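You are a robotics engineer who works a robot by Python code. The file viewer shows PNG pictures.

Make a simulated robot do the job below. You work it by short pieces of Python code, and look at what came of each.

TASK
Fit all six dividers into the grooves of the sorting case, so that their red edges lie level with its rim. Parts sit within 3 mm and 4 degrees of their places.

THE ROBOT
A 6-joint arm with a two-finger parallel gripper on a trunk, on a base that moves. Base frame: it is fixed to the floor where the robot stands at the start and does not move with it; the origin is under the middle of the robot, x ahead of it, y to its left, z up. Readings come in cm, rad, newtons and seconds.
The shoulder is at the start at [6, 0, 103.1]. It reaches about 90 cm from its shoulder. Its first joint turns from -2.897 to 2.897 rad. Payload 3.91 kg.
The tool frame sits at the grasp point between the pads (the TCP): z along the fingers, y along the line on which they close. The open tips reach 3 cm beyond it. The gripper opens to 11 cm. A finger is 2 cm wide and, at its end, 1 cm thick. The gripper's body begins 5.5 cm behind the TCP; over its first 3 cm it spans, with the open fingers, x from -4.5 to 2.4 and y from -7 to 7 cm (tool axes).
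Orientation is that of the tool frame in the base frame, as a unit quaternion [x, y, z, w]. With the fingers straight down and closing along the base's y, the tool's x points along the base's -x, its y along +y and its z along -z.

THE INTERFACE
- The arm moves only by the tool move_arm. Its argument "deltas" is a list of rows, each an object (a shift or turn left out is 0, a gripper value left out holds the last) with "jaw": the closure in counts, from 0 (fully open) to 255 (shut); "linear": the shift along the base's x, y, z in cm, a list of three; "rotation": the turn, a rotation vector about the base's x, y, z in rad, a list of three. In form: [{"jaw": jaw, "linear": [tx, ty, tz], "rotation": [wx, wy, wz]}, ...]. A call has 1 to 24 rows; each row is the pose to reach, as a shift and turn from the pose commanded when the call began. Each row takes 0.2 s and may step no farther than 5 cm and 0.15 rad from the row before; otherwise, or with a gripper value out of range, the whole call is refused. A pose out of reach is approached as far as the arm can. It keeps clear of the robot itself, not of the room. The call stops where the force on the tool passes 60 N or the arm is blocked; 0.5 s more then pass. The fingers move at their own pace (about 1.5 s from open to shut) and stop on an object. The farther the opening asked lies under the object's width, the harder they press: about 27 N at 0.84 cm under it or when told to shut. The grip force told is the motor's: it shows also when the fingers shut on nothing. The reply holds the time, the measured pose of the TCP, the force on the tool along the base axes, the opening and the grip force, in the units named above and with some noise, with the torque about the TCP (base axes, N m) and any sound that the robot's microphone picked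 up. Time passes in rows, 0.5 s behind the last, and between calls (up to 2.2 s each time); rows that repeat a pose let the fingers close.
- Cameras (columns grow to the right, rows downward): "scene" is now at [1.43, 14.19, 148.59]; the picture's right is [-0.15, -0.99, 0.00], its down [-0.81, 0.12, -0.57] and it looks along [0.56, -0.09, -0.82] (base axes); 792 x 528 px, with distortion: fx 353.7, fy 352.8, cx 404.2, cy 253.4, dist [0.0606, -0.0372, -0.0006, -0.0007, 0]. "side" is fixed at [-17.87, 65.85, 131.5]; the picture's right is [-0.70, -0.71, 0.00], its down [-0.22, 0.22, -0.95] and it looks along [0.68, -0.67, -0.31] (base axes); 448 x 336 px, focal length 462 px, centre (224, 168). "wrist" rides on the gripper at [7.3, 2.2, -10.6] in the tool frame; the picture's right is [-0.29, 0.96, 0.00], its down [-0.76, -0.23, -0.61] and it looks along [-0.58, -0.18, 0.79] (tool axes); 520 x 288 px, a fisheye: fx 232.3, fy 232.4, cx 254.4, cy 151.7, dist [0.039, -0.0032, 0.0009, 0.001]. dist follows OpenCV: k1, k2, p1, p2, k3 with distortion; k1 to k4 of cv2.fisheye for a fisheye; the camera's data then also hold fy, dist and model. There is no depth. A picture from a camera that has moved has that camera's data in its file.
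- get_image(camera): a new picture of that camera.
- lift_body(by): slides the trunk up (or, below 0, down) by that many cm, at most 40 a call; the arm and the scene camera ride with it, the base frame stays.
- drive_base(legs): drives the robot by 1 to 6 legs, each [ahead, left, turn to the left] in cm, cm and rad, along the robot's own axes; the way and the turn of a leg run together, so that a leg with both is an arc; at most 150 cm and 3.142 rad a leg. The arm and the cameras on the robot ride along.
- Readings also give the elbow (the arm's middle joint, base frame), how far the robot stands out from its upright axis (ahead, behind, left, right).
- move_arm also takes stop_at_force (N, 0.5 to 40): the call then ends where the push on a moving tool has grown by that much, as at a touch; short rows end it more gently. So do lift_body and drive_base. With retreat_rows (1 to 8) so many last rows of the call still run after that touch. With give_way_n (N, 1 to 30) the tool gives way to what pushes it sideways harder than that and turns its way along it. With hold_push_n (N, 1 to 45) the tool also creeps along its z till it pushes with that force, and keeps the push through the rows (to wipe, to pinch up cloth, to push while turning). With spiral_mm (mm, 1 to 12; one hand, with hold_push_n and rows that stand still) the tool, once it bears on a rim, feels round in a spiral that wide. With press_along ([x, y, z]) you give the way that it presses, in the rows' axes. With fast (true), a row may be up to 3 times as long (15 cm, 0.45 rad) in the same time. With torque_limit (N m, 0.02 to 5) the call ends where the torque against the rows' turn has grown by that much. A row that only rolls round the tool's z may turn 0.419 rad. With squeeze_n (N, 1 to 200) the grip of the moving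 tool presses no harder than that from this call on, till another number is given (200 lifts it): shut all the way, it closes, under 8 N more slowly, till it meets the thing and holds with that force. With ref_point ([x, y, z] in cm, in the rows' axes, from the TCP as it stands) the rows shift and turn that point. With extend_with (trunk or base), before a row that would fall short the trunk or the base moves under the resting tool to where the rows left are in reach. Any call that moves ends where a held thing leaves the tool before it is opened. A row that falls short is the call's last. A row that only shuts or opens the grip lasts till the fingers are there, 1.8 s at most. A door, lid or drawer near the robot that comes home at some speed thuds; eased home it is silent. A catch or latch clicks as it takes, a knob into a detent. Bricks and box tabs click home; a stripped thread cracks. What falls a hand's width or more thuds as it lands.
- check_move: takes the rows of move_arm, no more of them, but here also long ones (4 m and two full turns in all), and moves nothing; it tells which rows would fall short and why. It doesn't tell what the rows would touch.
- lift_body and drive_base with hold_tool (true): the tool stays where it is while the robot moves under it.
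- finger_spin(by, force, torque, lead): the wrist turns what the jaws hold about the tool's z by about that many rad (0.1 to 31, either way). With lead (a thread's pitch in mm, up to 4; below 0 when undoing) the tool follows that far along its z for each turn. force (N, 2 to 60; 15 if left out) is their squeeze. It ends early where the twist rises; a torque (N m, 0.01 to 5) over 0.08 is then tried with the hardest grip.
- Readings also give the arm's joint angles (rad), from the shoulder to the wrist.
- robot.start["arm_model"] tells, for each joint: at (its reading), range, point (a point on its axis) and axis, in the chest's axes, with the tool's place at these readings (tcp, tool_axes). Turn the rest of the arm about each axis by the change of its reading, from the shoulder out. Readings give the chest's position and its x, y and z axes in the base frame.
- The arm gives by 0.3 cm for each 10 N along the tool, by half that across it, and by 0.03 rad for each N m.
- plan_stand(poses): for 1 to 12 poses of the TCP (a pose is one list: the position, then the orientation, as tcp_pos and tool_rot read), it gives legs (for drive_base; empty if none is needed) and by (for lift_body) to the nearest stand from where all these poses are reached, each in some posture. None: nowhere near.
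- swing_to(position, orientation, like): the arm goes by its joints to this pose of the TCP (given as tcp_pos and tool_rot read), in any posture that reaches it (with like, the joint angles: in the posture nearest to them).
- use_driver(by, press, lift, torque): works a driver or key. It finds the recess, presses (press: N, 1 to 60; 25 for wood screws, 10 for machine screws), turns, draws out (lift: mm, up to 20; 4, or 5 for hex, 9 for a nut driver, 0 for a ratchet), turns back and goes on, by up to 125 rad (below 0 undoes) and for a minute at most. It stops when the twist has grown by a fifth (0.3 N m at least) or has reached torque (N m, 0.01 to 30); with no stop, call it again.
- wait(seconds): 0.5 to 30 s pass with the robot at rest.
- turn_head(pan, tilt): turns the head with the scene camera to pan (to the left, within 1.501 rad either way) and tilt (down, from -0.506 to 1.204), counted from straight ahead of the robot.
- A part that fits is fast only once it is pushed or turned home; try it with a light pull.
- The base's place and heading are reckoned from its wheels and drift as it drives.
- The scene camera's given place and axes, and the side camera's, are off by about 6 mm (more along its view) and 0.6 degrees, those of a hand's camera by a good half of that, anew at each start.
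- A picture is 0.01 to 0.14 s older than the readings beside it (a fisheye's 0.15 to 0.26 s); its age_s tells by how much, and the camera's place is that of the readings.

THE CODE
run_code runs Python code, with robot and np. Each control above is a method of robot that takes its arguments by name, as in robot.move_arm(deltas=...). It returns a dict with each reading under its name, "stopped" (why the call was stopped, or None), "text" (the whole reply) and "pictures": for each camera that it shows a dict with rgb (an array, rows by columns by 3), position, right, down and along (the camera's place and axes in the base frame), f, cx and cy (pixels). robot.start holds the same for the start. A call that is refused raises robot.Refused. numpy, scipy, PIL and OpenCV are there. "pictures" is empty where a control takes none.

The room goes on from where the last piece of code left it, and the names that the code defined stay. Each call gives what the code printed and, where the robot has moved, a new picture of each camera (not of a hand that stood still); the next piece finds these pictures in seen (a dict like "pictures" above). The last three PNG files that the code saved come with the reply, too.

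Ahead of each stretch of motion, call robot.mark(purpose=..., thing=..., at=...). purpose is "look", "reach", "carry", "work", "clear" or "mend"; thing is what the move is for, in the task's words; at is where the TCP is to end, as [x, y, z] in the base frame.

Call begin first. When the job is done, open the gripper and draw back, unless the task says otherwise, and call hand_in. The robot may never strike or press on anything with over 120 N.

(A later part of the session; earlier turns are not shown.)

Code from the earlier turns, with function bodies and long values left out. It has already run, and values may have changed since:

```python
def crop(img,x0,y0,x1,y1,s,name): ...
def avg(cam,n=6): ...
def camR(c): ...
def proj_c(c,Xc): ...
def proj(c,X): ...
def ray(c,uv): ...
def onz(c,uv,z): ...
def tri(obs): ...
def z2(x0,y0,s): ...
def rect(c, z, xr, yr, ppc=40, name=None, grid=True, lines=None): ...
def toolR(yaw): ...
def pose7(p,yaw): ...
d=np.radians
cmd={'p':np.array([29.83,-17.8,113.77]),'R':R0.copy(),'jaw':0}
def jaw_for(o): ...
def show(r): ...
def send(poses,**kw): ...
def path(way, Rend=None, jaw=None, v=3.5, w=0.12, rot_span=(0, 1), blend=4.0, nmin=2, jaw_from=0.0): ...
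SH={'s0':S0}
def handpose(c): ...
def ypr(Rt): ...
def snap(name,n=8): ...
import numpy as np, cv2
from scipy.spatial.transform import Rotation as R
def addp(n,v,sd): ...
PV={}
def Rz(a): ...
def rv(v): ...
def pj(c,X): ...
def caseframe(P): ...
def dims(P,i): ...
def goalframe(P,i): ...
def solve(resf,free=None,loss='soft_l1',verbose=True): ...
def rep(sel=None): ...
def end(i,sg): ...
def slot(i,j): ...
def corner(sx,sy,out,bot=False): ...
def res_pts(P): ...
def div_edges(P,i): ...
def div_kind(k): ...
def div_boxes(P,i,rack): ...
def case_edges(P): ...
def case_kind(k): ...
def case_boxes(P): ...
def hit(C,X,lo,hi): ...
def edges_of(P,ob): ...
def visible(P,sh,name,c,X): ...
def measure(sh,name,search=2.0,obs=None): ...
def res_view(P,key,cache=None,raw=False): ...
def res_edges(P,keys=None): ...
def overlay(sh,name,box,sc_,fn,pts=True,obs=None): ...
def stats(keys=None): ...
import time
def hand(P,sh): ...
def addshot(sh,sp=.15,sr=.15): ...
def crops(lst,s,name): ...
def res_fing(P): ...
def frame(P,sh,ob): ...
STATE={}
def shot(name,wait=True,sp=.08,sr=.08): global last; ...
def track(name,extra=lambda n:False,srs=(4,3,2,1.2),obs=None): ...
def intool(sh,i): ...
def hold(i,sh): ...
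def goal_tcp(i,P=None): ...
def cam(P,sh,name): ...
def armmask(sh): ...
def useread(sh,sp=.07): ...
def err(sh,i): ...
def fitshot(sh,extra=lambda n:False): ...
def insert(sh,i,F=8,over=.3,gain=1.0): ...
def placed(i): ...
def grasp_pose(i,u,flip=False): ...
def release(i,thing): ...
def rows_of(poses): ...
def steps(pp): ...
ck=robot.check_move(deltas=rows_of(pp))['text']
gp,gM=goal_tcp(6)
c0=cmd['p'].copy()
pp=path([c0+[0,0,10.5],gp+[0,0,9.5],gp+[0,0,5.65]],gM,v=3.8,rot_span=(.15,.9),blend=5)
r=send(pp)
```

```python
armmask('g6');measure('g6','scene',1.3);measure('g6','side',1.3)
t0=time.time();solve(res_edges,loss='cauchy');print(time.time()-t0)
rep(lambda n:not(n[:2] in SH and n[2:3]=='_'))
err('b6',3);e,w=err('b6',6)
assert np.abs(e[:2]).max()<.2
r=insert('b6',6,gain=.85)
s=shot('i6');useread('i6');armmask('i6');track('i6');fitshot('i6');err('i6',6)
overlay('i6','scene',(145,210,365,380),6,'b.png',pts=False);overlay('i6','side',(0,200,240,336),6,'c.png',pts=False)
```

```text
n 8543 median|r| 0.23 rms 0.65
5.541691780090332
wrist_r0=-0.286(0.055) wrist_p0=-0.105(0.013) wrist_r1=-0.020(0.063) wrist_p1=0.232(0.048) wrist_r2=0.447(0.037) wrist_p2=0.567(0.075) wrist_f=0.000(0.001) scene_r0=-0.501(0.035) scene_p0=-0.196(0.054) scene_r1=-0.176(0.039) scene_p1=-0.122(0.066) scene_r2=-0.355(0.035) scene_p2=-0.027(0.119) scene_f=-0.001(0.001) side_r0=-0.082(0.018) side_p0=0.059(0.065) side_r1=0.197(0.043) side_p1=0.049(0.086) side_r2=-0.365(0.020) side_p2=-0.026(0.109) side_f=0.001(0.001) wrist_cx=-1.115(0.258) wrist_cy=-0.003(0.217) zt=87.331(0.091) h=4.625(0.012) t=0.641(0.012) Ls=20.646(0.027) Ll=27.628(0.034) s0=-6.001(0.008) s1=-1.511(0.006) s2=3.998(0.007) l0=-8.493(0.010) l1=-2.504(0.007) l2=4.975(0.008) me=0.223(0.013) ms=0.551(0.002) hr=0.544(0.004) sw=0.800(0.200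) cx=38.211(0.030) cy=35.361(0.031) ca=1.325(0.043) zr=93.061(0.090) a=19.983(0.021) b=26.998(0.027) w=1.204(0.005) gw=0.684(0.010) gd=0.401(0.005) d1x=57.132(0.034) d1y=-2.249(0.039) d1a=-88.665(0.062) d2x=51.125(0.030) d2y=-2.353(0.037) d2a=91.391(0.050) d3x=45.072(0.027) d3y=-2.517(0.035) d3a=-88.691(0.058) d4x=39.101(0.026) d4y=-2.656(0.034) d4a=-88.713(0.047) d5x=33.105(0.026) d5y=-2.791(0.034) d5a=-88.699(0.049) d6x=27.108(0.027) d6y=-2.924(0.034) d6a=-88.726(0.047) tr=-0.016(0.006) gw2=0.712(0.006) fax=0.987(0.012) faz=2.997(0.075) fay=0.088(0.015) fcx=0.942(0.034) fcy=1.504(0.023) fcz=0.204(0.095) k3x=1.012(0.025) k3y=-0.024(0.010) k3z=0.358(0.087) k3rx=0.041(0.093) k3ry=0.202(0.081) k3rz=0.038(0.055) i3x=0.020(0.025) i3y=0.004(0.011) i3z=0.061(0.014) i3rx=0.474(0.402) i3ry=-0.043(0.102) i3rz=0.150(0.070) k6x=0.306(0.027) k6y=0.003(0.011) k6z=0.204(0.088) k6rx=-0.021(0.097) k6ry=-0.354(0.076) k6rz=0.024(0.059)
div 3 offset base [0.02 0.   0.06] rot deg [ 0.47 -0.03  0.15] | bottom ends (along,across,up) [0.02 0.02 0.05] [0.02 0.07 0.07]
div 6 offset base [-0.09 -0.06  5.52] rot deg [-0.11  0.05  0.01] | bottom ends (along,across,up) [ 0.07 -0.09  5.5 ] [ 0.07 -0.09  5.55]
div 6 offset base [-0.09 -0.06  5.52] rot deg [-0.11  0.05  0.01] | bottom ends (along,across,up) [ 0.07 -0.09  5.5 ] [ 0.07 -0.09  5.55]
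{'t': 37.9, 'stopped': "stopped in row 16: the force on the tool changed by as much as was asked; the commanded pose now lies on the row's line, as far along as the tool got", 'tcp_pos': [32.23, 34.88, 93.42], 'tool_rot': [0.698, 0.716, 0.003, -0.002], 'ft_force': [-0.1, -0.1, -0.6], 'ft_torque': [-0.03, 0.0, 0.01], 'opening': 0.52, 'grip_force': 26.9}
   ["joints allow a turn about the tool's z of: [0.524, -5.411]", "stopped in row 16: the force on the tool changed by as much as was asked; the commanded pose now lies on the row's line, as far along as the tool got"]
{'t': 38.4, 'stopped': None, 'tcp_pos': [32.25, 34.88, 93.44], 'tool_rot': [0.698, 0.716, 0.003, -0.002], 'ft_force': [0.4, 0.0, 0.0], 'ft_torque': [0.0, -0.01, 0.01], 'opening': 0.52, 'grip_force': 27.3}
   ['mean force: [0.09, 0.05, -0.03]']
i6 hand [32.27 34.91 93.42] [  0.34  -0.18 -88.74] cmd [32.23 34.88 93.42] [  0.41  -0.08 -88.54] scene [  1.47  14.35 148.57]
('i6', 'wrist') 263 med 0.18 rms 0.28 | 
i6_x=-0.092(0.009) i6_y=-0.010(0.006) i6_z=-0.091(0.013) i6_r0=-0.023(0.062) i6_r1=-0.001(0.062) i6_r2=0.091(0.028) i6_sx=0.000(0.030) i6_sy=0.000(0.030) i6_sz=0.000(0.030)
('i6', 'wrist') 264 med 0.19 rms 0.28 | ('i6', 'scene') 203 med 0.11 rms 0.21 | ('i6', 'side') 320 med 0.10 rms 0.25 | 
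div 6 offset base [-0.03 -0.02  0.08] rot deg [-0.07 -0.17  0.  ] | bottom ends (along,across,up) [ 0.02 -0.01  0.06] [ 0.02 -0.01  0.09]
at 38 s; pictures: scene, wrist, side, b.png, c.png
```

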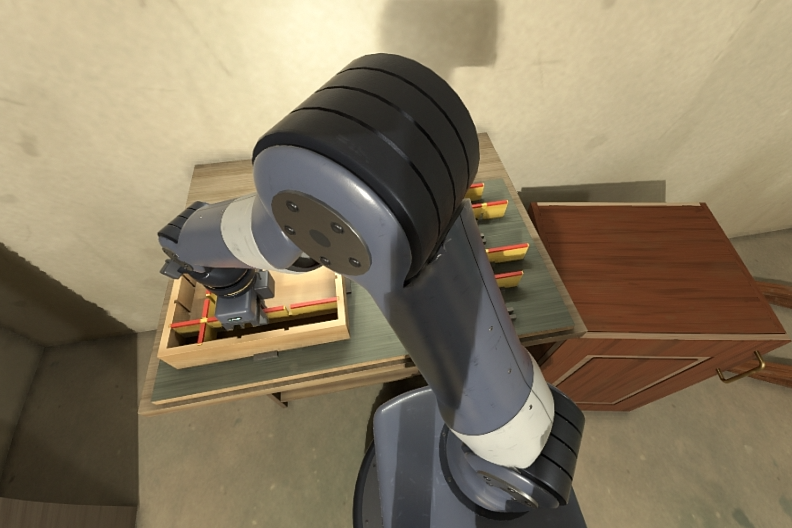

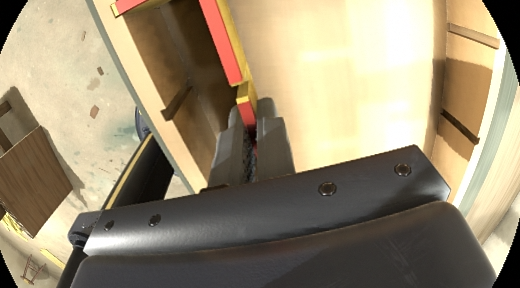

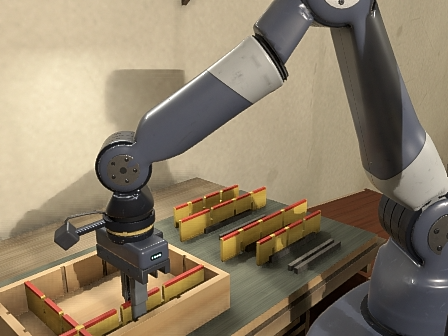

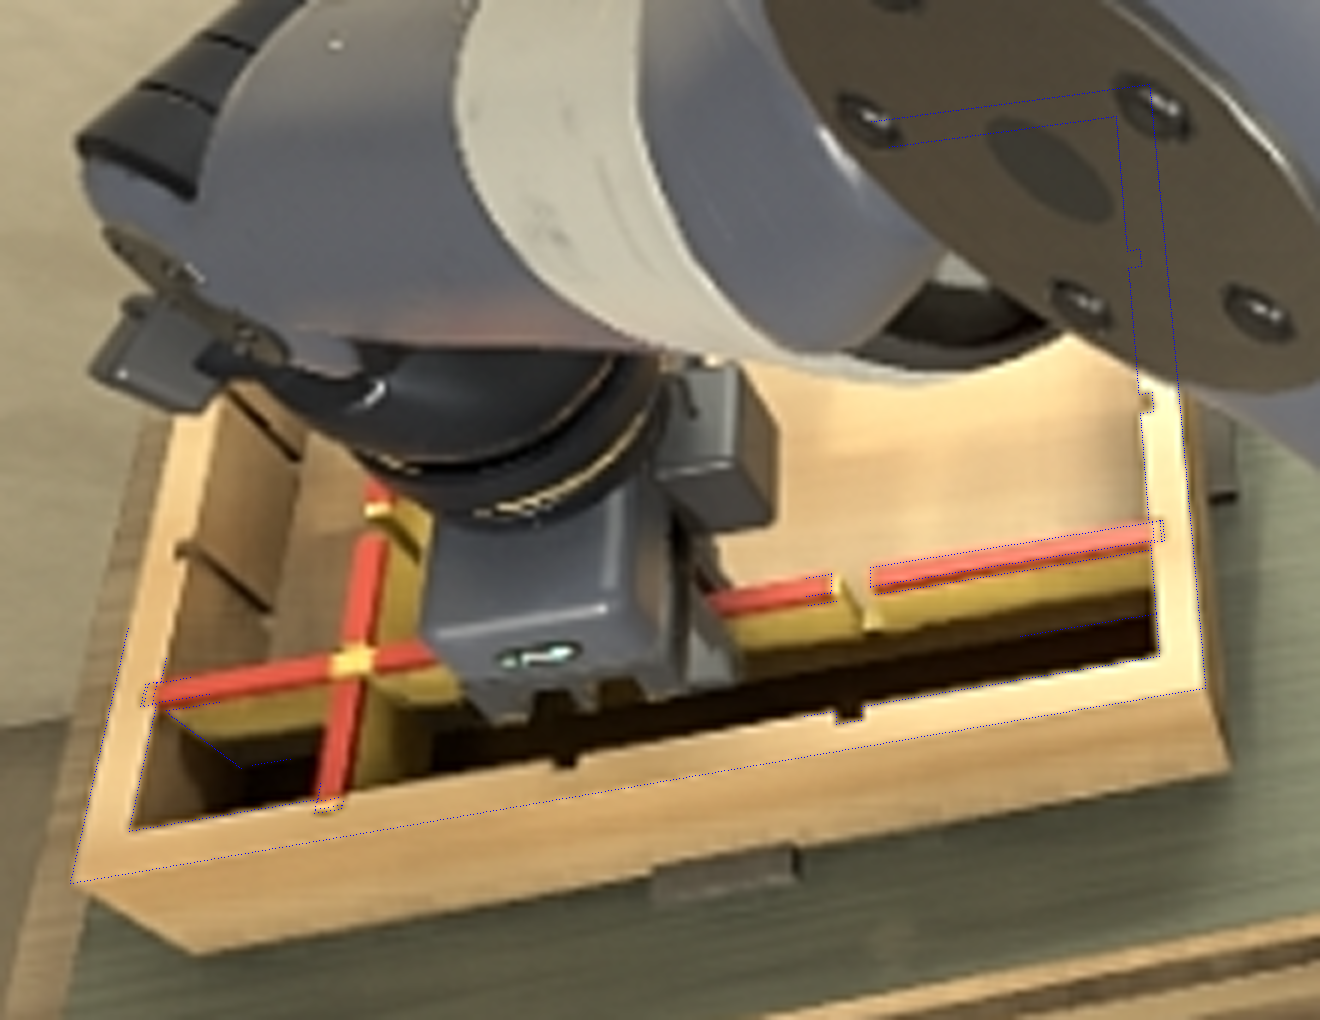

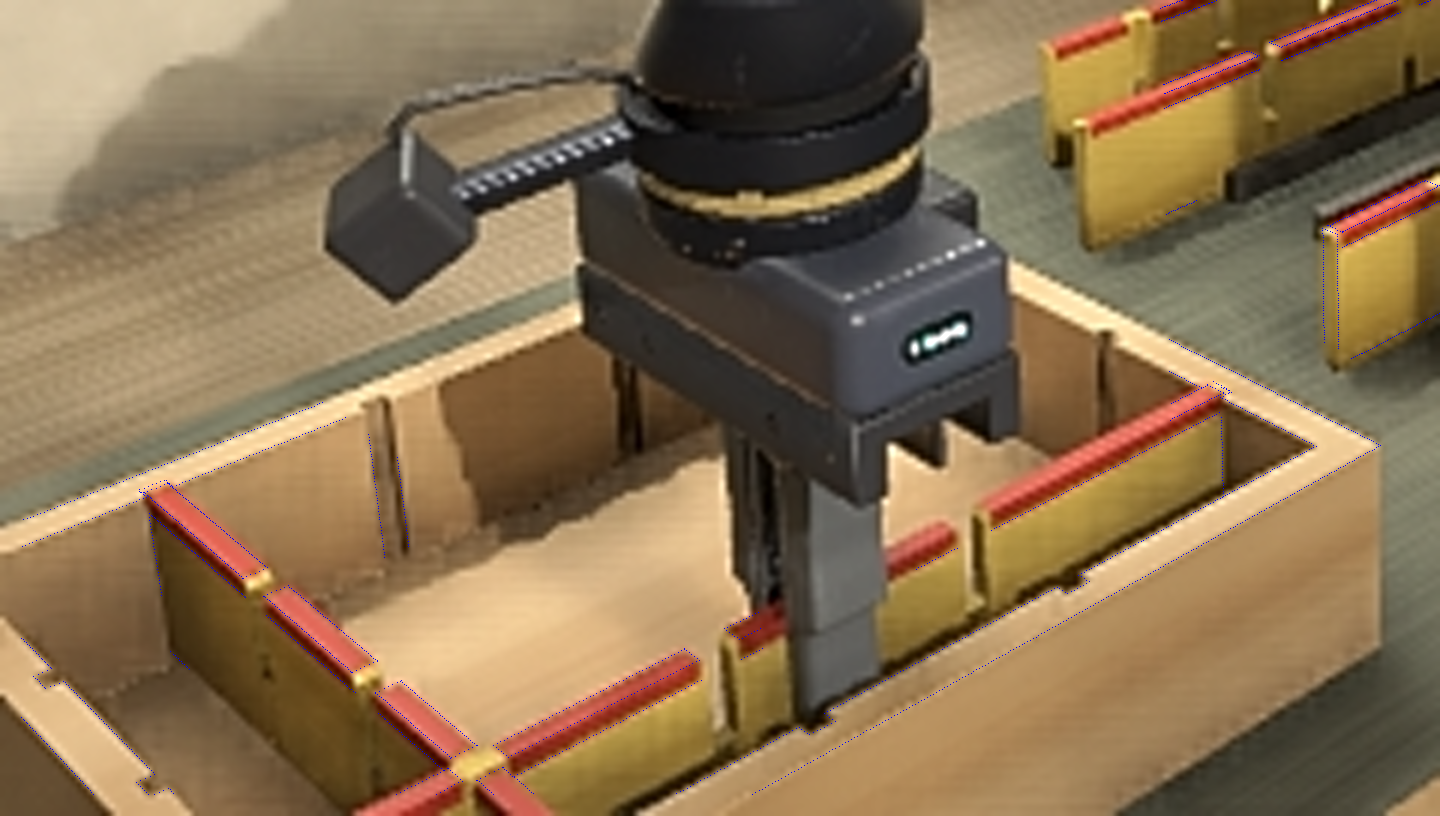

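```python
print('table far edge',onz(cam(PV,'s0','scene'),[[440,138],[250,158]],87))
def reach(i,u,thing,flip=False,adj=(0,0,0)):
    gp,gM=grasp_pose(i,u,flip);gp=gp+adj;c0=cmd['p'].copy()
    pp=path([c0+[0,0,8.5],gp+[0,0,9.5],gp],gM,jaw=jaw_for(3.2),jaw_from=.2,v=4.0,w=.135,rot_span=(.12,.84),blend=4.5)
    print(steps(pp));ck=robot.check_move(deltas=rows_of(pp))['text'];assert 'every row' in ck,ck
    robot.mark(purpose='reach',thing=thing,at=[float(v) for v in gp])
    r=send(pp);sh=f'g{i}'
    shot(sh);useread(sh);track(sh);intool(sh,i);armmask(sh);measure(sh,'scene',1.3);measure(sh,'side',1.3)
    overlay(sh,'wrist',(0,0,520,210),3,'a.png')
release(6,'first long divider')
reach(1,1.0,'second short divider',adj=(.04,0,0))
```

```text
table far edge [[81.27 -8.19 87.  ]
 [80.63 42.35 87.  ]]
{'t': 39.0, 'stopped': None, 'tcp_pos': [32.16, 34.93, 93.46], 'tool_rot': [0.699, 0.715, 0.005, -0.003], 'ft_force': [-0.6, -0.3, -0.4], 'ft_torque': [-0.01, -0.01, -0.02], 'opening': 2.63, 'grip_force': 0.1}
   ['mean force: [0.05, 0.0, 0.19]', "joints allow a turn about the tool's z of: [0.524, -5.411]"]
(21, np.float64(3.8207411077702864), np.float64(0.0006635711790475029))
{'t': 43.6, 'stopped': None, 'tcp_pos': [57.32, -3.17, 92.09], 'tool_rot': [0.699, 0.715, 0.001, -0.002], 'ft_force': [0.0, -0.7, 0.7], 'ft_torque': [0.04, 0.01, 0.0], 'opening': 3.19, 'grip_force': 0.0}
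   ["joints allow a turn about the tool's z of: [1.396, -4.363]"]
{'t': 44.1, 'stopped': None, 'tcp_pos': [57.26, -3.31, 92.21], 'tool_rot': [0.699, 0.715, 0.001, -0.002], 'ft_force': [0.5, 0.6, 0.7], 'ft_torque': [0.02, 0.01, 0.0], 'opening': 3.19, 'grip_force': 0.0}
   ['mean force: [0.14, -0.36, -0.01]']
g1 hand [57.42 -3.35 92.1 ] [  0.41   0.1  -88.69] cmd [57.2  -3.25 92.25] [  0.     0.   -88.66] scene [  1.57  14.21 148.59]
('g1', 'wrist') 275 med 0.12 rms 0.22 | 
g1_x=-0.055(0.006) g1_y=0.093(0.005) g1_z=0.060(0.014) g1_r0=-0.037(0.050) g1_r1=-0.064(0.035) g1_r2=-0.034(0.031)
div 1 in tool [ 1.01 -0.21  0.21] yaw diff (div-tool) 0.06
at 44 s; pictures: scene, wrist, side, a.png
```

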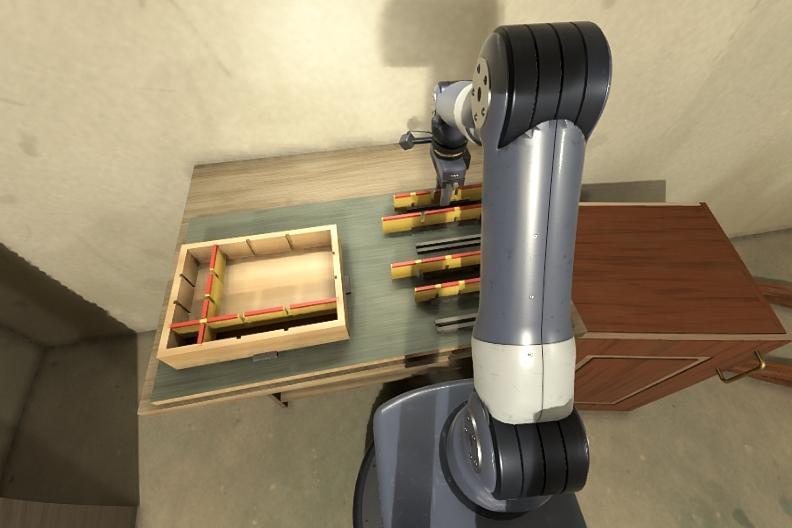

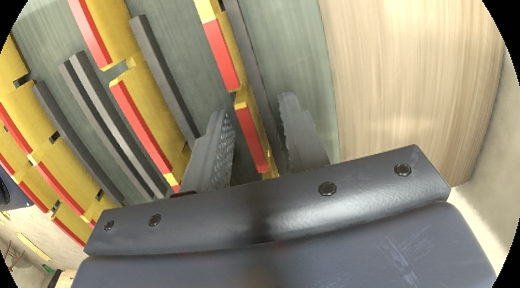

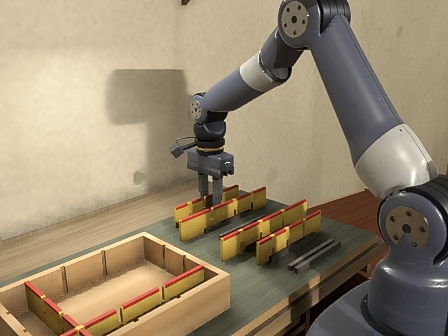

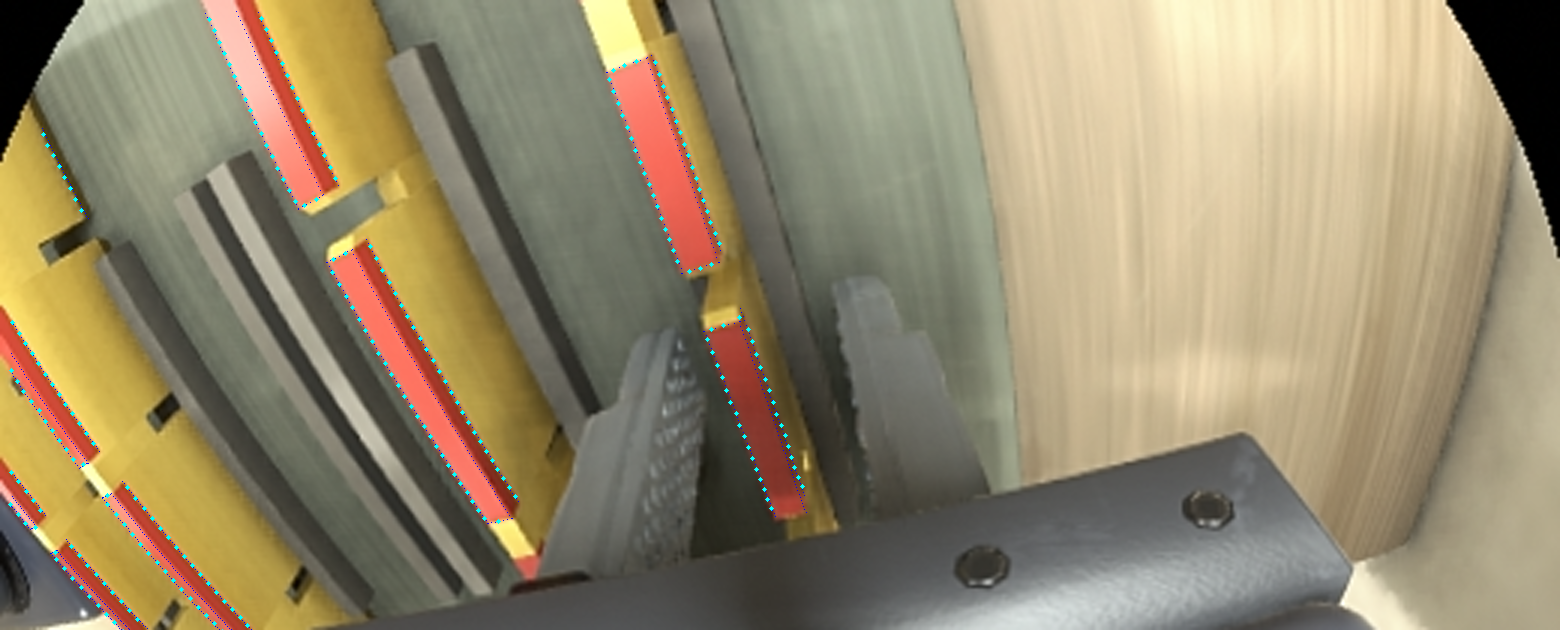

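```python
def grip(i):
    sh=f'g{i}';p,M=hand(PV,sh);o,Md=frame(PV,sh,i);q=(o-p)@M
    dv=M[:,1]*q[1]*(abs(q[1])>.05);dv[2]=0
    r=send([(cmd['p']+dv,cmd['R'],255)]*(2 if dv.any() else 1))
    assert .35<r['opening']<.7 and r['grip_force']>20
    sh=f'c{i}';shot(sh,wait=False);useread(sh);track(sh);intool(sh,i);hold(i,sh)
def carry(i,thing,pp=None):
    gp,gM=goal_tcp(i);print('goal',gp,ypr(gM));c0=cmd['p'].copy()
    if pp is None: pp=path([c0+[0,0,10.5],gp+[0,0,9.5],gp+[0,0,5.7]],gM,v=3.8,w=.13,rot_span=(.15,.88),blend=5)
    print(steps(pp));ck=robot.check_move(deltas=rows_of(pp))['text'];assert 'every row' in ck,ck
    robot.mark(purpose='carry',thing=thing,at=[float(v) for v in gp])
    r=send(pp);look_b(i)
def look_b(i,sh=None):
    sh=sh or f'b{i}'
    shot(sh);useread(sh);armmask(sh);track(sh);err(sh,i);fitshot(sh,lambda n:n.startswith(f'k{i}'));err(sh,i)
    solve(res_edges,loss='cauchy');rep(lambda n:n.startswith(f'k{i}') or n in('cx','cy','ca'))
    for j,st in STATE.items(): err(sh,j)
    overlay(sh,'wrist',(0,0,520,210),3,'a.png');overlay(sh,'scene',(145,210,365,380),5,'b.png',pts=False);overlay(sh,'side',(0,200,240,336),5,'c.png',pts=False)
grip(1)
carry(1,'second short divider')
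```

```text
{'t': 45.4, 'stopped': None, 'tcp_pos': [56.95, -3.4, 92.13], 'tool_rot': [0.699, 0.715, 0.003, 0.001], 'ft_force': [0.2, 0.6, -0.1], 'ft_torque': [0.01, -0.02, -0.03], 'opening': 0.51, 'grip_force': 27.0}
   ["joints allow a turn about the tool's z of: [1.396, -4.363]"]
c1 hand [57.09 -3.24 92.16] [  0.26  -0.42 -88.72] cmd [56.99 -3.25 92.25] [  0.     0.   -88.66] scene [  1.57  14.21 148.59]
('c1', 'wrist') 246 med 0.14 rms 0.34 | 
c1_x=0.063(0.007) c1_y=0.002(0.007) c1_z=0.126(0.015) c1_r0=0.069(0.051) c1_r1=-0.130(0.037) c1_r2=-0.084(0.033)
div 1 in tool [ 0.99 -0.    0.34] yaw diff (div-tool) 0.14
k1 [ 0.99 -0.    0.34] [ 0.56 -0.32 -0.14]
goal [39.14 37.89 93.39] [-0.01  0.32  1.32]
(23, np.float64(3.2245025360032464), np.float64(0.12472631925669876))
{'t': 50.4, 'stopped': None, 'tcp_pos': [39.01, 38.08, 99.14], 'tool_rot': [-0.007, 1.0, 0.001, -0.004], 'ft_force': [-0.4, 0.4, -0.3], 'ft_torque': [0.0, 0.0, -0.01], 'opening': 0.51, 'grip_force': 27.3}
   ["joints allow a turn about the tool's z of: [2.094, -3.84]"]
{'t': 50.9, 'stopped': None, 'tcp_pos': [38.98, 38.09, 99.15], 'tool_rot': [-0.007, 1.0, 0.001, -0.004], 'ft_force': [-0.2, 0.8, -0.5], 'ft_torque': [-0.02, 0.01, -0.01], 'opening': 0.51, 'grip_force': 27.3}
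   ['mean force: [-0.35, 0.01, -0.3]']
b1 hand [39.05 38.12 99.07] [0.09 0.53 0.79] cmd [39.14 37.89 99.09] [-0.01  0.32  1.32] scene [  1.5   14.36 148.57]
('b1', 'wrist') 484 med 0.22 rms 0.37 | 
b1_x=-0.042(0.008) b1_y=-0.032(0.007) b1_z=-0.015(0.008) b1_r0=-0.095(0.027) b1_r1=-0.014(0.046) b1_r2=0.045(0.014) b1_sx=0.000(0.030) b1_sy=0.000(0.030) b1_sz=0.000(0.030)
div 1 offset base [-0.13  0.21  5.67] rot deg [-0.    0.2  -0.49] | bottom ends (along,across,up) [-0.14  0.3   5.7 ] [-0.14  0.12  5.63]
('b1', 'wrist') 456 med 0.19 rms 0.33 | ('b1', 'scene') 355 med 0.11 rms 0.23 | ('b1', 'side') 426 med 0.10 rms 0.24 | 
div 1 offset base [-0.18  0.2   5.8 ] rot deg [ 0.04  0.27 -0.5 ] | bottom ends (along,across,up) [-0.2   0.3   5.85] [-0.2   0.12  5.75]
n 12067 median|r| 0.21 rms 0.63
cx=38.220(0.025) cy=35.352(0.027) ca=1.288(0.038) k1x=1.032(0.023) k1y=-0.001(0.010) k1z=0.223(0.085) k1rx=-0.028(0.096) k1ry=-0.226(0.101) k1rz=0.028(0.062)
div 3 offset base [0.01 0.01 0.05] rot deg [ 0.43 -0.07  0.04] | bottom ends (along,across,up) [0.02 0.05 0.04] [0.02 0.06 0.07]
div 6 offset base [-0.02 -0.01  0.05] rot deg [-0.13  0.17 -0.09] | bottom ends (along,across,up) [ 0.02 -0.01  0.02] [ 0.02 -0.06  0.08]
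div 1 offset base [-0.19  0.2   5.8 ] rot deg [ 0.05  0.28 -0.49] | bottom ends (along,across,up) [-0.21  0.3   5.85] [-0.21  0.13  5.75]
at 51 s; pictures: scene, wrist, side, a.png, b.png, c.png
```

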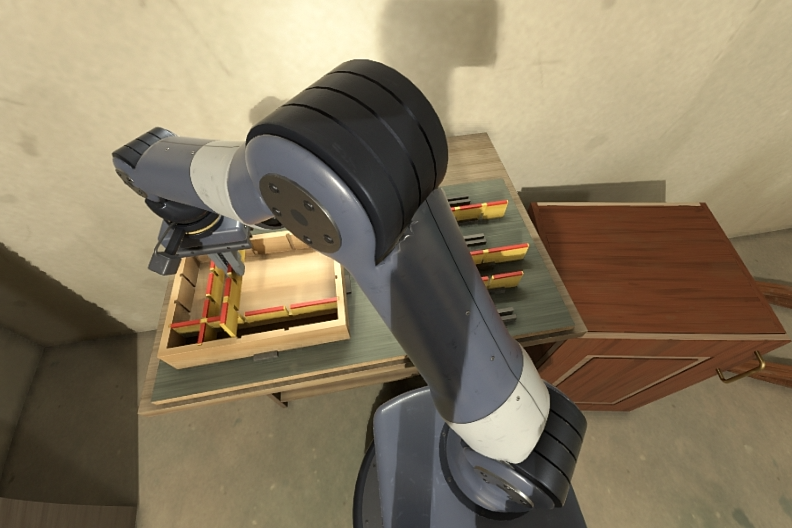

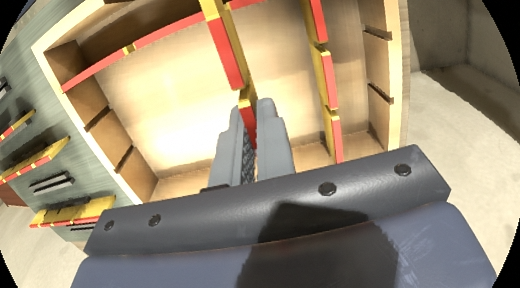

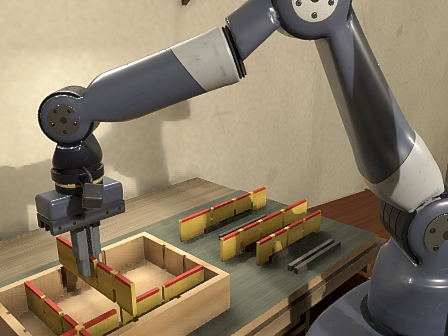

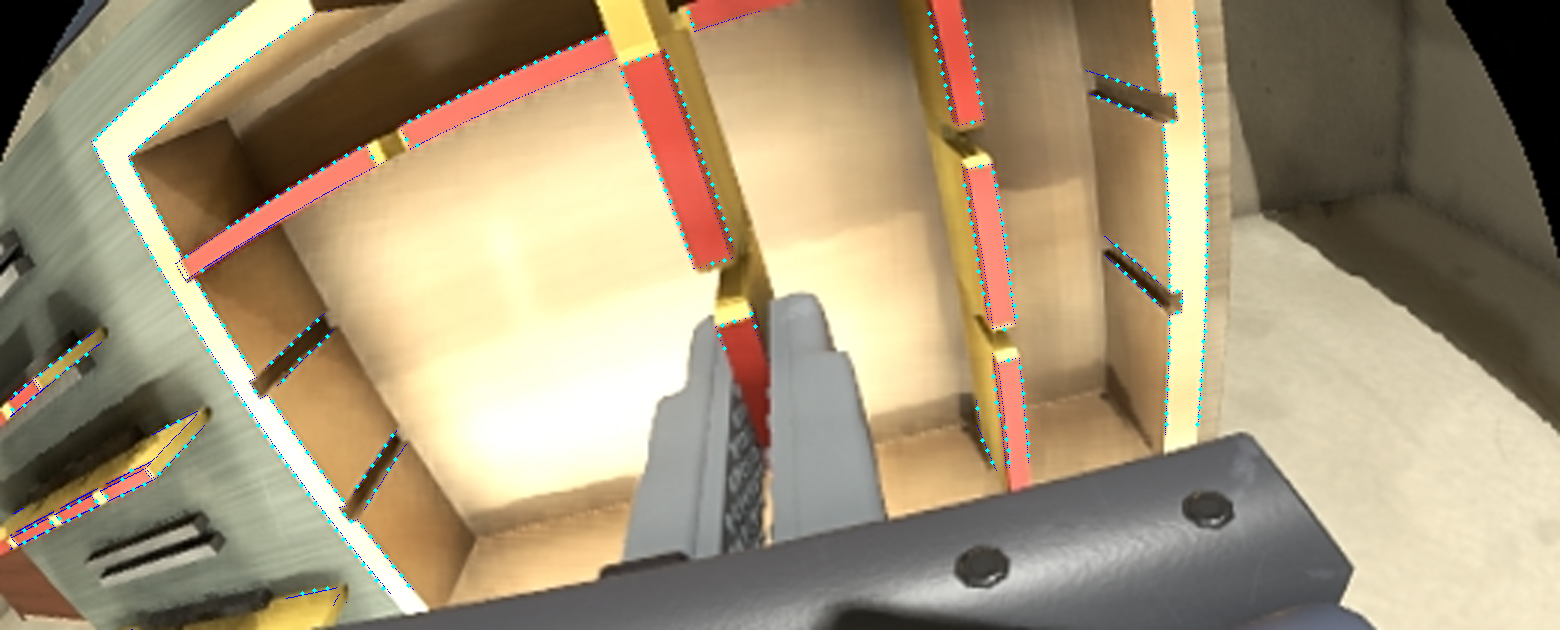

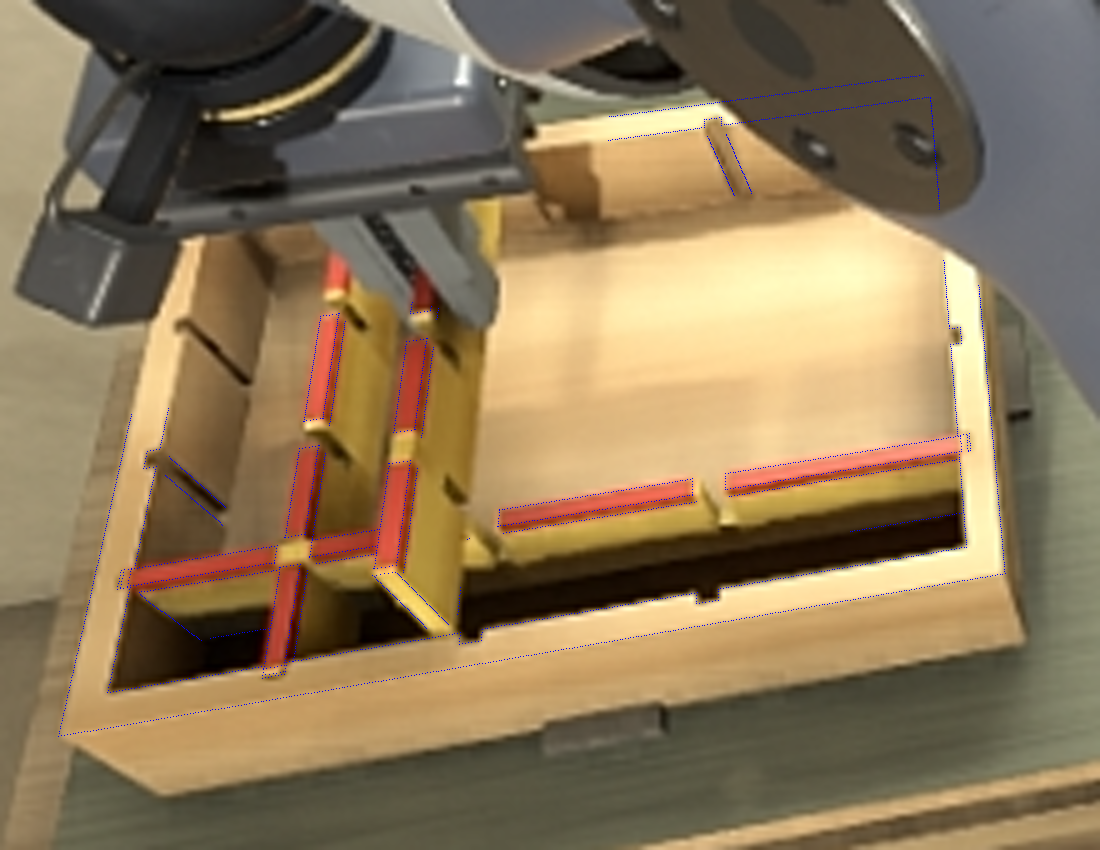

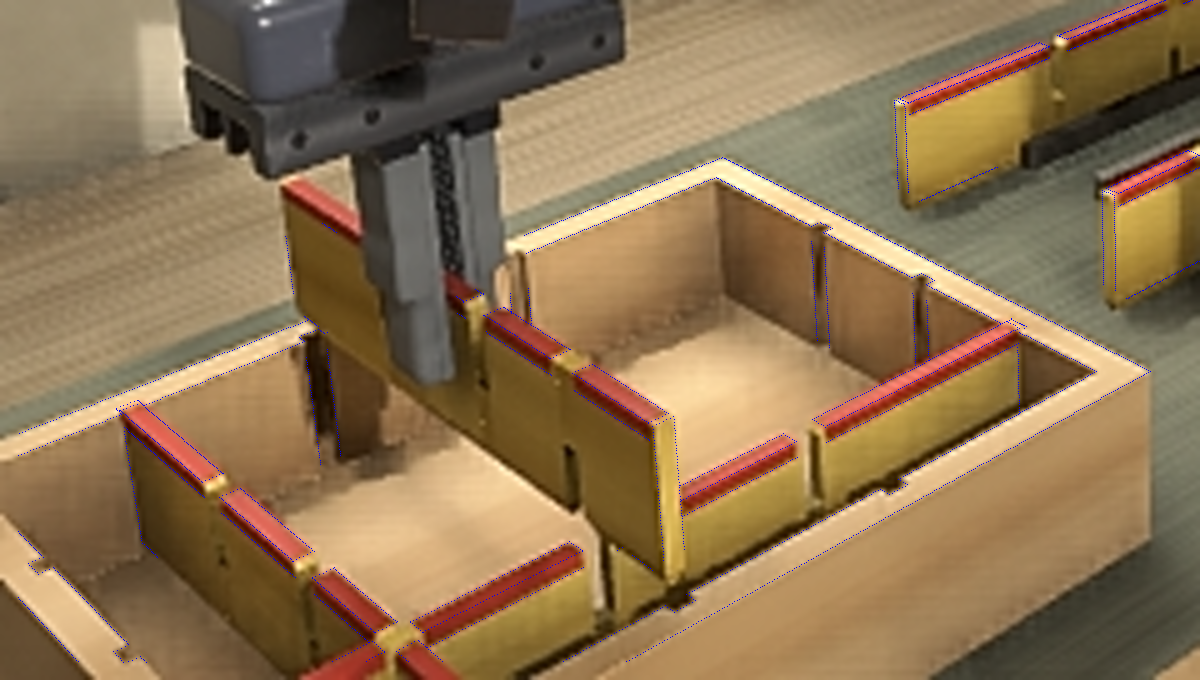

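```python
def nudge(sh,i,ztop=5.3,g=1.0,gw=.7):
    e,w=err(sh,i)
    M=R.from_rotvec(-np.radians(w)*gw).as_matrix()@cmd['R'];c=cmd['p']-[e[0]*g,e[1]*g,0];dz=e[2]-ztop
    return send([(c-[0,0,dz*.5],M,None),(c-[0,0,dz],M,None)])
def quick(sh,i):
    shot(sh);useread(sh);armmask(sh);track(sh);fitshot(sh);return err(sh,i)
nudge('b1',1,5.35,g=.85)
quick('e1',1)
```

```text
div 1 offset base [-0.19  0.2   5.8 ] rot deg [ 0.05  0.28 -0.49] | bottom ends (along,across,up) [-0.21  0.3   5.85] [-0.21  0.13  5.75]
{'t': 51.8, 'stopped': None, 'tcp_pos': [39.26, 37.73, 98.53], 'tool_rot': [-0.011, 1.0, -0.001, -0.004], 'ft_force': [0.1, 0.4, -1.2], 'ft_torque': [0.01, -0.01, 0.02], 'opening': 0.51, 'grip_force': 26.8}
   ["joints allow a turn about the tool's z of: [2.094, -3.84]"]
{'t': 52.3, 'stopped': None, 'tcp_pos': [39.3, 37.8, 98.54], 'tool_rot': [-0.011, 1.0, -0.001, -0.004], 'ft_force': [-0.2, -0.2, -0.9], 'ft_torque': [-0.01, 0.0, -0.02], 'opening': 0.51, 'grip_force': 27.3}
   ['mean force: [-0.31, -0.17, -0.26]']
e1 hand [39.26 37.92 98.49] [-0.05  0.48  1.4 ] cmd [39.32 37.71 98.65] [-0.04  0.12  1.67] scene [  1.5   14.36 148.57]
('e1', 'wrist') 463 med 0.12 rms 0.27 | 
e1_x=-0.070(0.007) e1_y=-0.050(0.007) e1_z=0.098(0.007) e1_r0=-0.001(0.027) e1_r1=0.006(0.045) e1_r2=-0.068(0.014) e1_sx=0.000(0.030) e1_sy=0.000(0.030) e1_sz=0.000(0.030)
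('e1', 'wrist') 462 med 0.12 rms 0.27 | ('e1', 'scene') 352 med 0.11 rms 0.21 | ('e1', 'side') 429 med 0.09 rms 0.21 | 
div 1 offset base [-0.01 -0.01  5.31] rot deg [-0.02  0.27  0.01] | bottom ends (along,across,up) [-0.03 -0.02  5.36] [-0.03 -0.01  5.26]
at 52 s; pictures: scene, wrist, side
```

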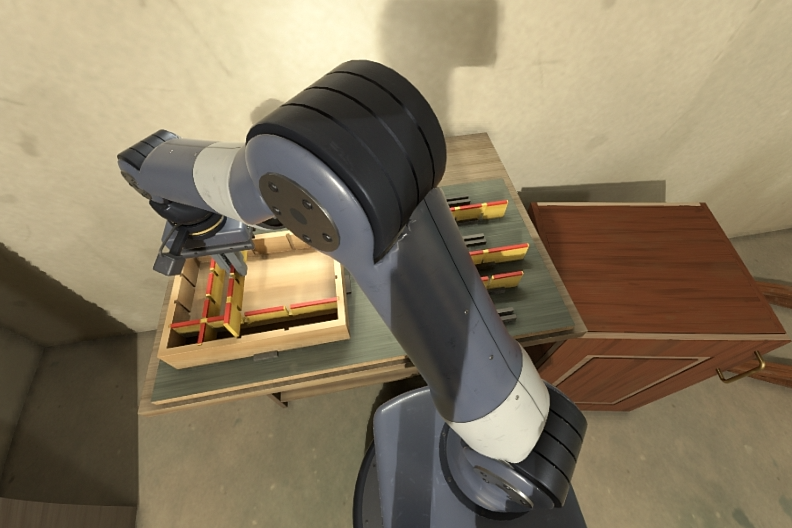

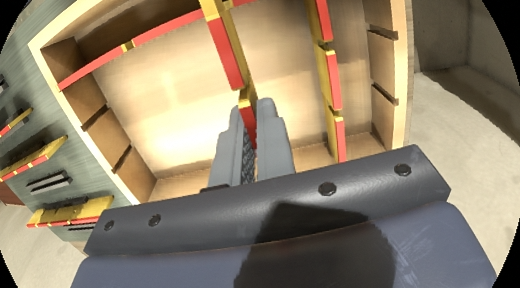

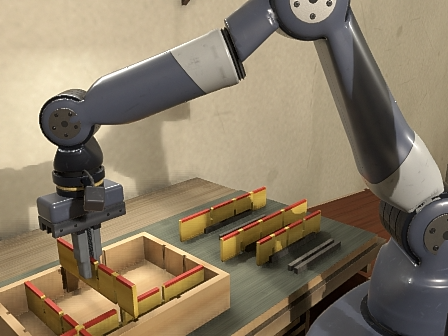

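```python
def insert(sh,i,F=8,over=.3,gain=.8,gw=.3):
    e,w=err(sh,i)
    M=R.from_rotvec(-np.radians(w)*gw).as_matrix()@cmd['R'];c=cmd['p']-[e[0]*gain,e[1]*gain,0]
    D=e[2]+over
    zs=[.1,.3,.55,.8,1.1]+list(np.arange(1.5,D-.75,.48))+[D-.5,D-.25,D]
    return send([(c-[0,0,z],M,None) for z in zs],stop_at_force=F)
def after(i,sh=None):
    sh=sh or f'i{i}';quick(sh,i)
    overlay(sh,'wrist',(0,0,520,210),3,'a.png');overlay(sh,'scene',(145,210,365,380),5,'b.png',pts=False);overlay(sh,'side',(0,200,240,336),5,'c.png',pts=False)
r=insert('e1',1);after(1)
```

```text
div 1 offset base [-0.01 -0.01  5.31] rot deg [-0.02  0.27  0.01] | bottom ends (along,across,up) [-0.03 -0.02  5.36] [-0.03 -0.01  5.26]
{'t': 56.2, 'stopped': "stopped in row 15: the force on the tool changed by as much as was asked; the commanded pose now lies on the row's line, as far along as the tool got", 'tcp_pos': [39.27, 37.86, 93.53], 'tool_rot': [-0.011, 1.0, -0.001, -0.002], 'ft_force': [-0.6, -1.0, -0.5], 'ft_torque': [0.01, 0.01, -0.01], 'opening': 0.51, 'grip_force': 27.2}
   ["joints allow a turn about the tool's z of: [2.094, -3.84]", "stopped in row 15: the force on the tool changed by as much as was asked; the commanded pose now lies on the row's line, as far along as the tool got"]
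{'t': 56.7, 'stopped': None, 'tcp_pos': [39.26, 37.88, 93.34], 'tool_rot': [-0.011, 1.0, -0.002, -0.002], 'ft_force': [-0.3, -0.3, -0.4], 'ft_torque': [0.01, 0.0, 0.0], 'opening': 0.51, 'grip_force': 27.4}
   ['mean force: [0.04, -0.09, -0.26]']
i1 hand [39.24 37.9  93.37] [-0.04  0.14  1.34] cmd [39.27 37.86 93.53] [-0.12  0.23  1.26] scene [  1.5   14.36 148.57]
('i1', 'wrist') 435 med 0.16 rms 0.28 | 
i1_x=-0.003(0.004) i1_y=-0.027(0.004) i1_z=-0.026(0.005) i1_r0=0.006(0.019) i1_r1=-0.093(0.041) i1_r2=-0.030(0.013) i1_sx=0.000(0.030) i1_sy=0.000(0.030) i1_sz=0.000(0.030)
('i1', 'wrist') 436 med 0.16 rms 0.28 | ('i1', 'scene') 339 med 0.14 rms 0.24 | ('i1', 'side') 375 med 0.09 rms 0.24 | 
div 1 offset base [ 0.05 -0.    0.06] rot deg [-0.   -0.17 -0.01] | bottom ends (along,across,up) [ 0.06 -0.    0.03] [ 0.06 -0.01  0.09]
at 57 s; pictures: scene, wrist, side, a.png, b.png, c.png
```

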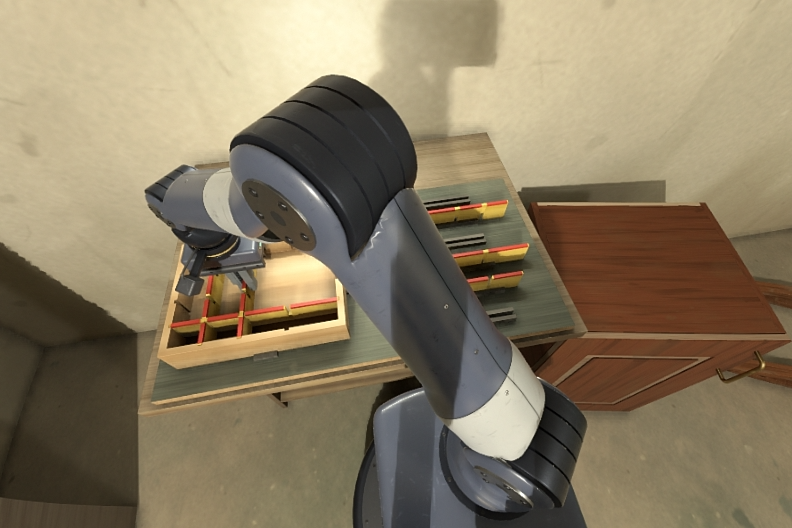

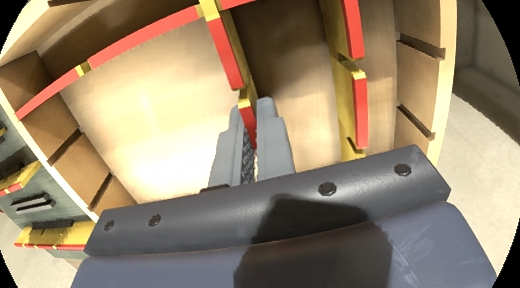

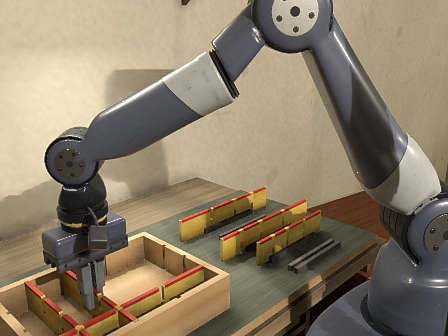

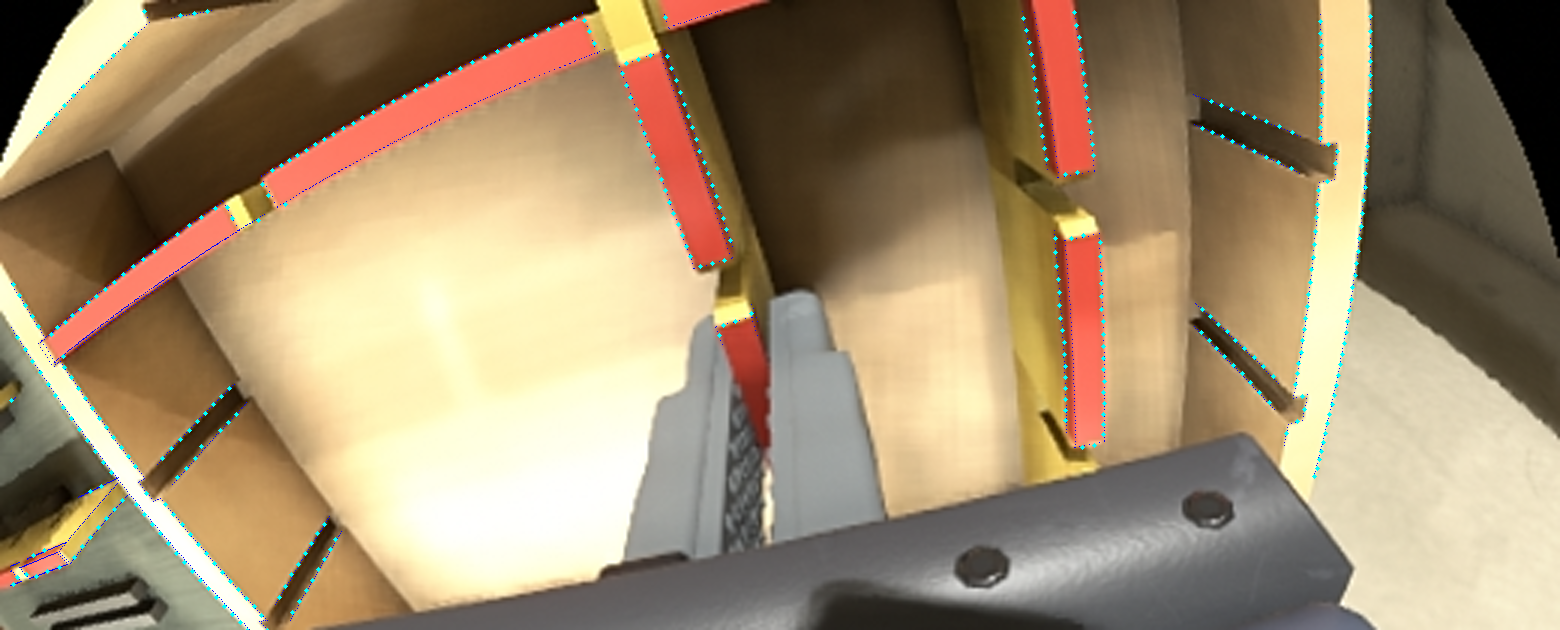

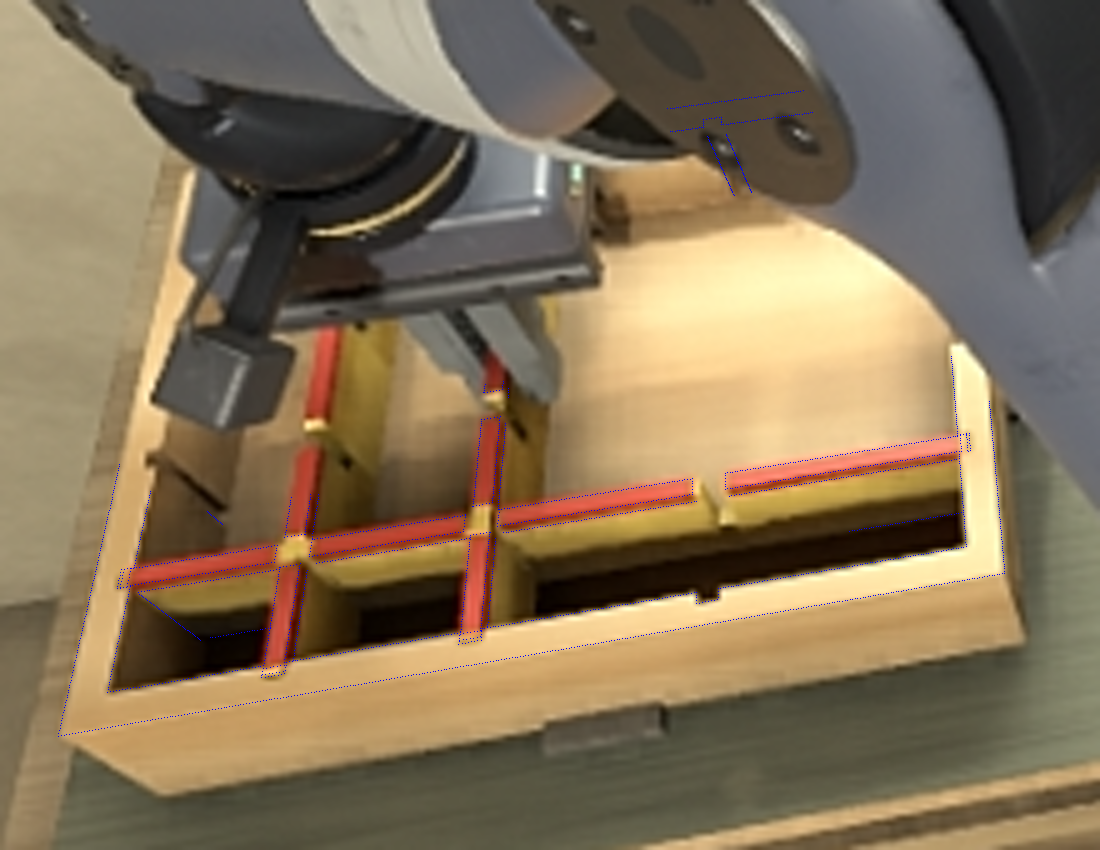

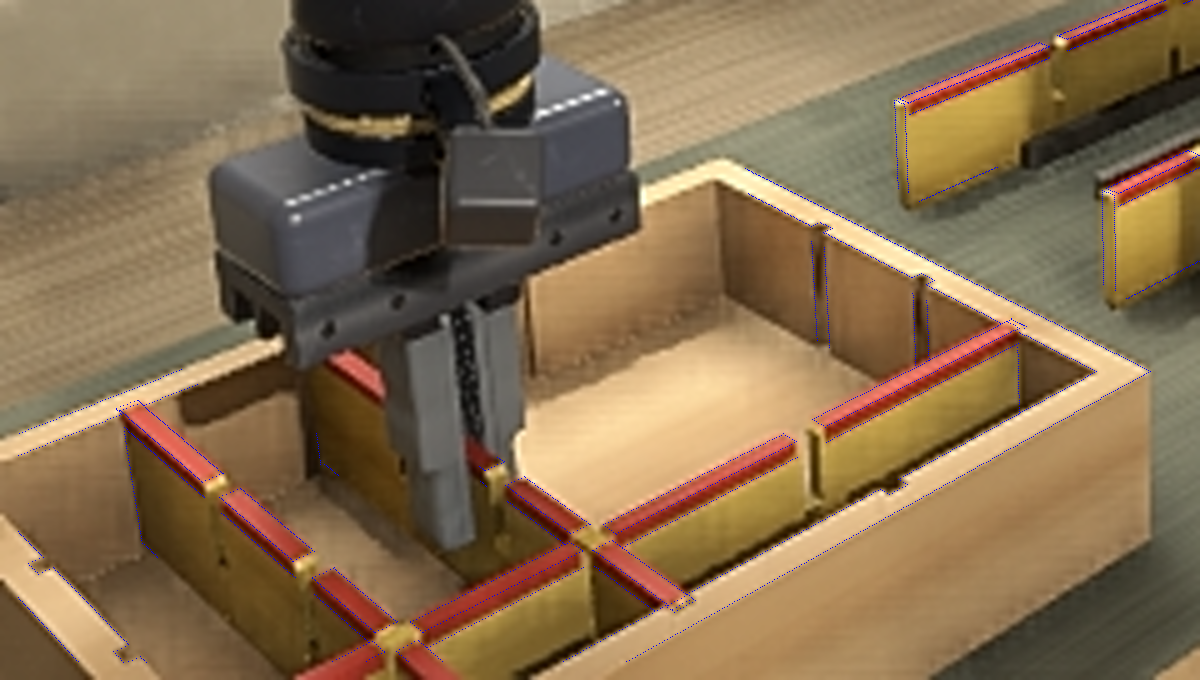

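```python
def sync(sh):
    # after a force stop the commanded pose is about where the tool stands
    p,M=hand(PV,sh);cmd['p']=(cmd['p']+2*p)/3
sync('i1')
release(1,'second short divider')
reach(2,0.3,'second long divider')
```

```text
{'t': 57.5, 'stopped': None, 'tcp_pos': [39.24, 37.88, 93.3], 'tool_rot': [-0.011, 1.0, -0.002, -0.002], 'ft_force': [-0.1, -0.1, 0.1], 'ft_torque': [0.04, 0.02, 0.01], 'opening': 2.62, 'grip_force': 0.0}
   ['mean force: [0.21, -0.01, 0.08]', "joints allow a turn about the tool's z of: [2.094, -3.84]"]
(22, np.float64(3.4094804139012864), np.float64(0.13230232367001013))
{'t': 62.1, 'stopped': None, 'tcp_pos': [51.16, -2.28, 92.06], 'tool_rot': [0.716, -0.698, -0.001, 0.002], 'ft_force': [-0.8, 0.5, 0.9], 'ft_torque': [0.0, 0.01, -0.01], 'opening': 3.19, 'grip_force': 0.1}
   ["joints allow a turn about the tool's z of: [4.538, -1.222]"]
{'t': 62.6, 'stopped': None, 'tcp_pos': [51.15, -2.28, 92.09], 'tool_rot': [0.716, -0.698, -0.001, 0.002], 'ft_force': [0.0, 0.3, -0.1], 'ft_torque': [0.01, -0.01, -0.03], 'opening': 3.19, 'grip_force': 0.1}
   ['mean force: [0.26, -0.04, -0.09]']
g2 hand [51.07 -2.18 92.07] [-0.07  0.18 91.57] cmd [51.1  -2.06 92.25] [ 0.    0.   91.31] scene [  1.54  14.22 148.59]
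('g2', 'wrist') 195 med 0.18 rms 0.41 | 
g2_x=0.065(0.005) g2_y=0.090(0.008) g2_z=0.103(0.015) g2_r0=-0.006(0.059) g2_r1=0.068(0.057) g2_r2=-0.068(0.031)
div 2 in tool [0.27 0.03 0.22] yaw diff (div-tool) -0.19
at 63 s; pictures: scene, wrist, side, a.png
```

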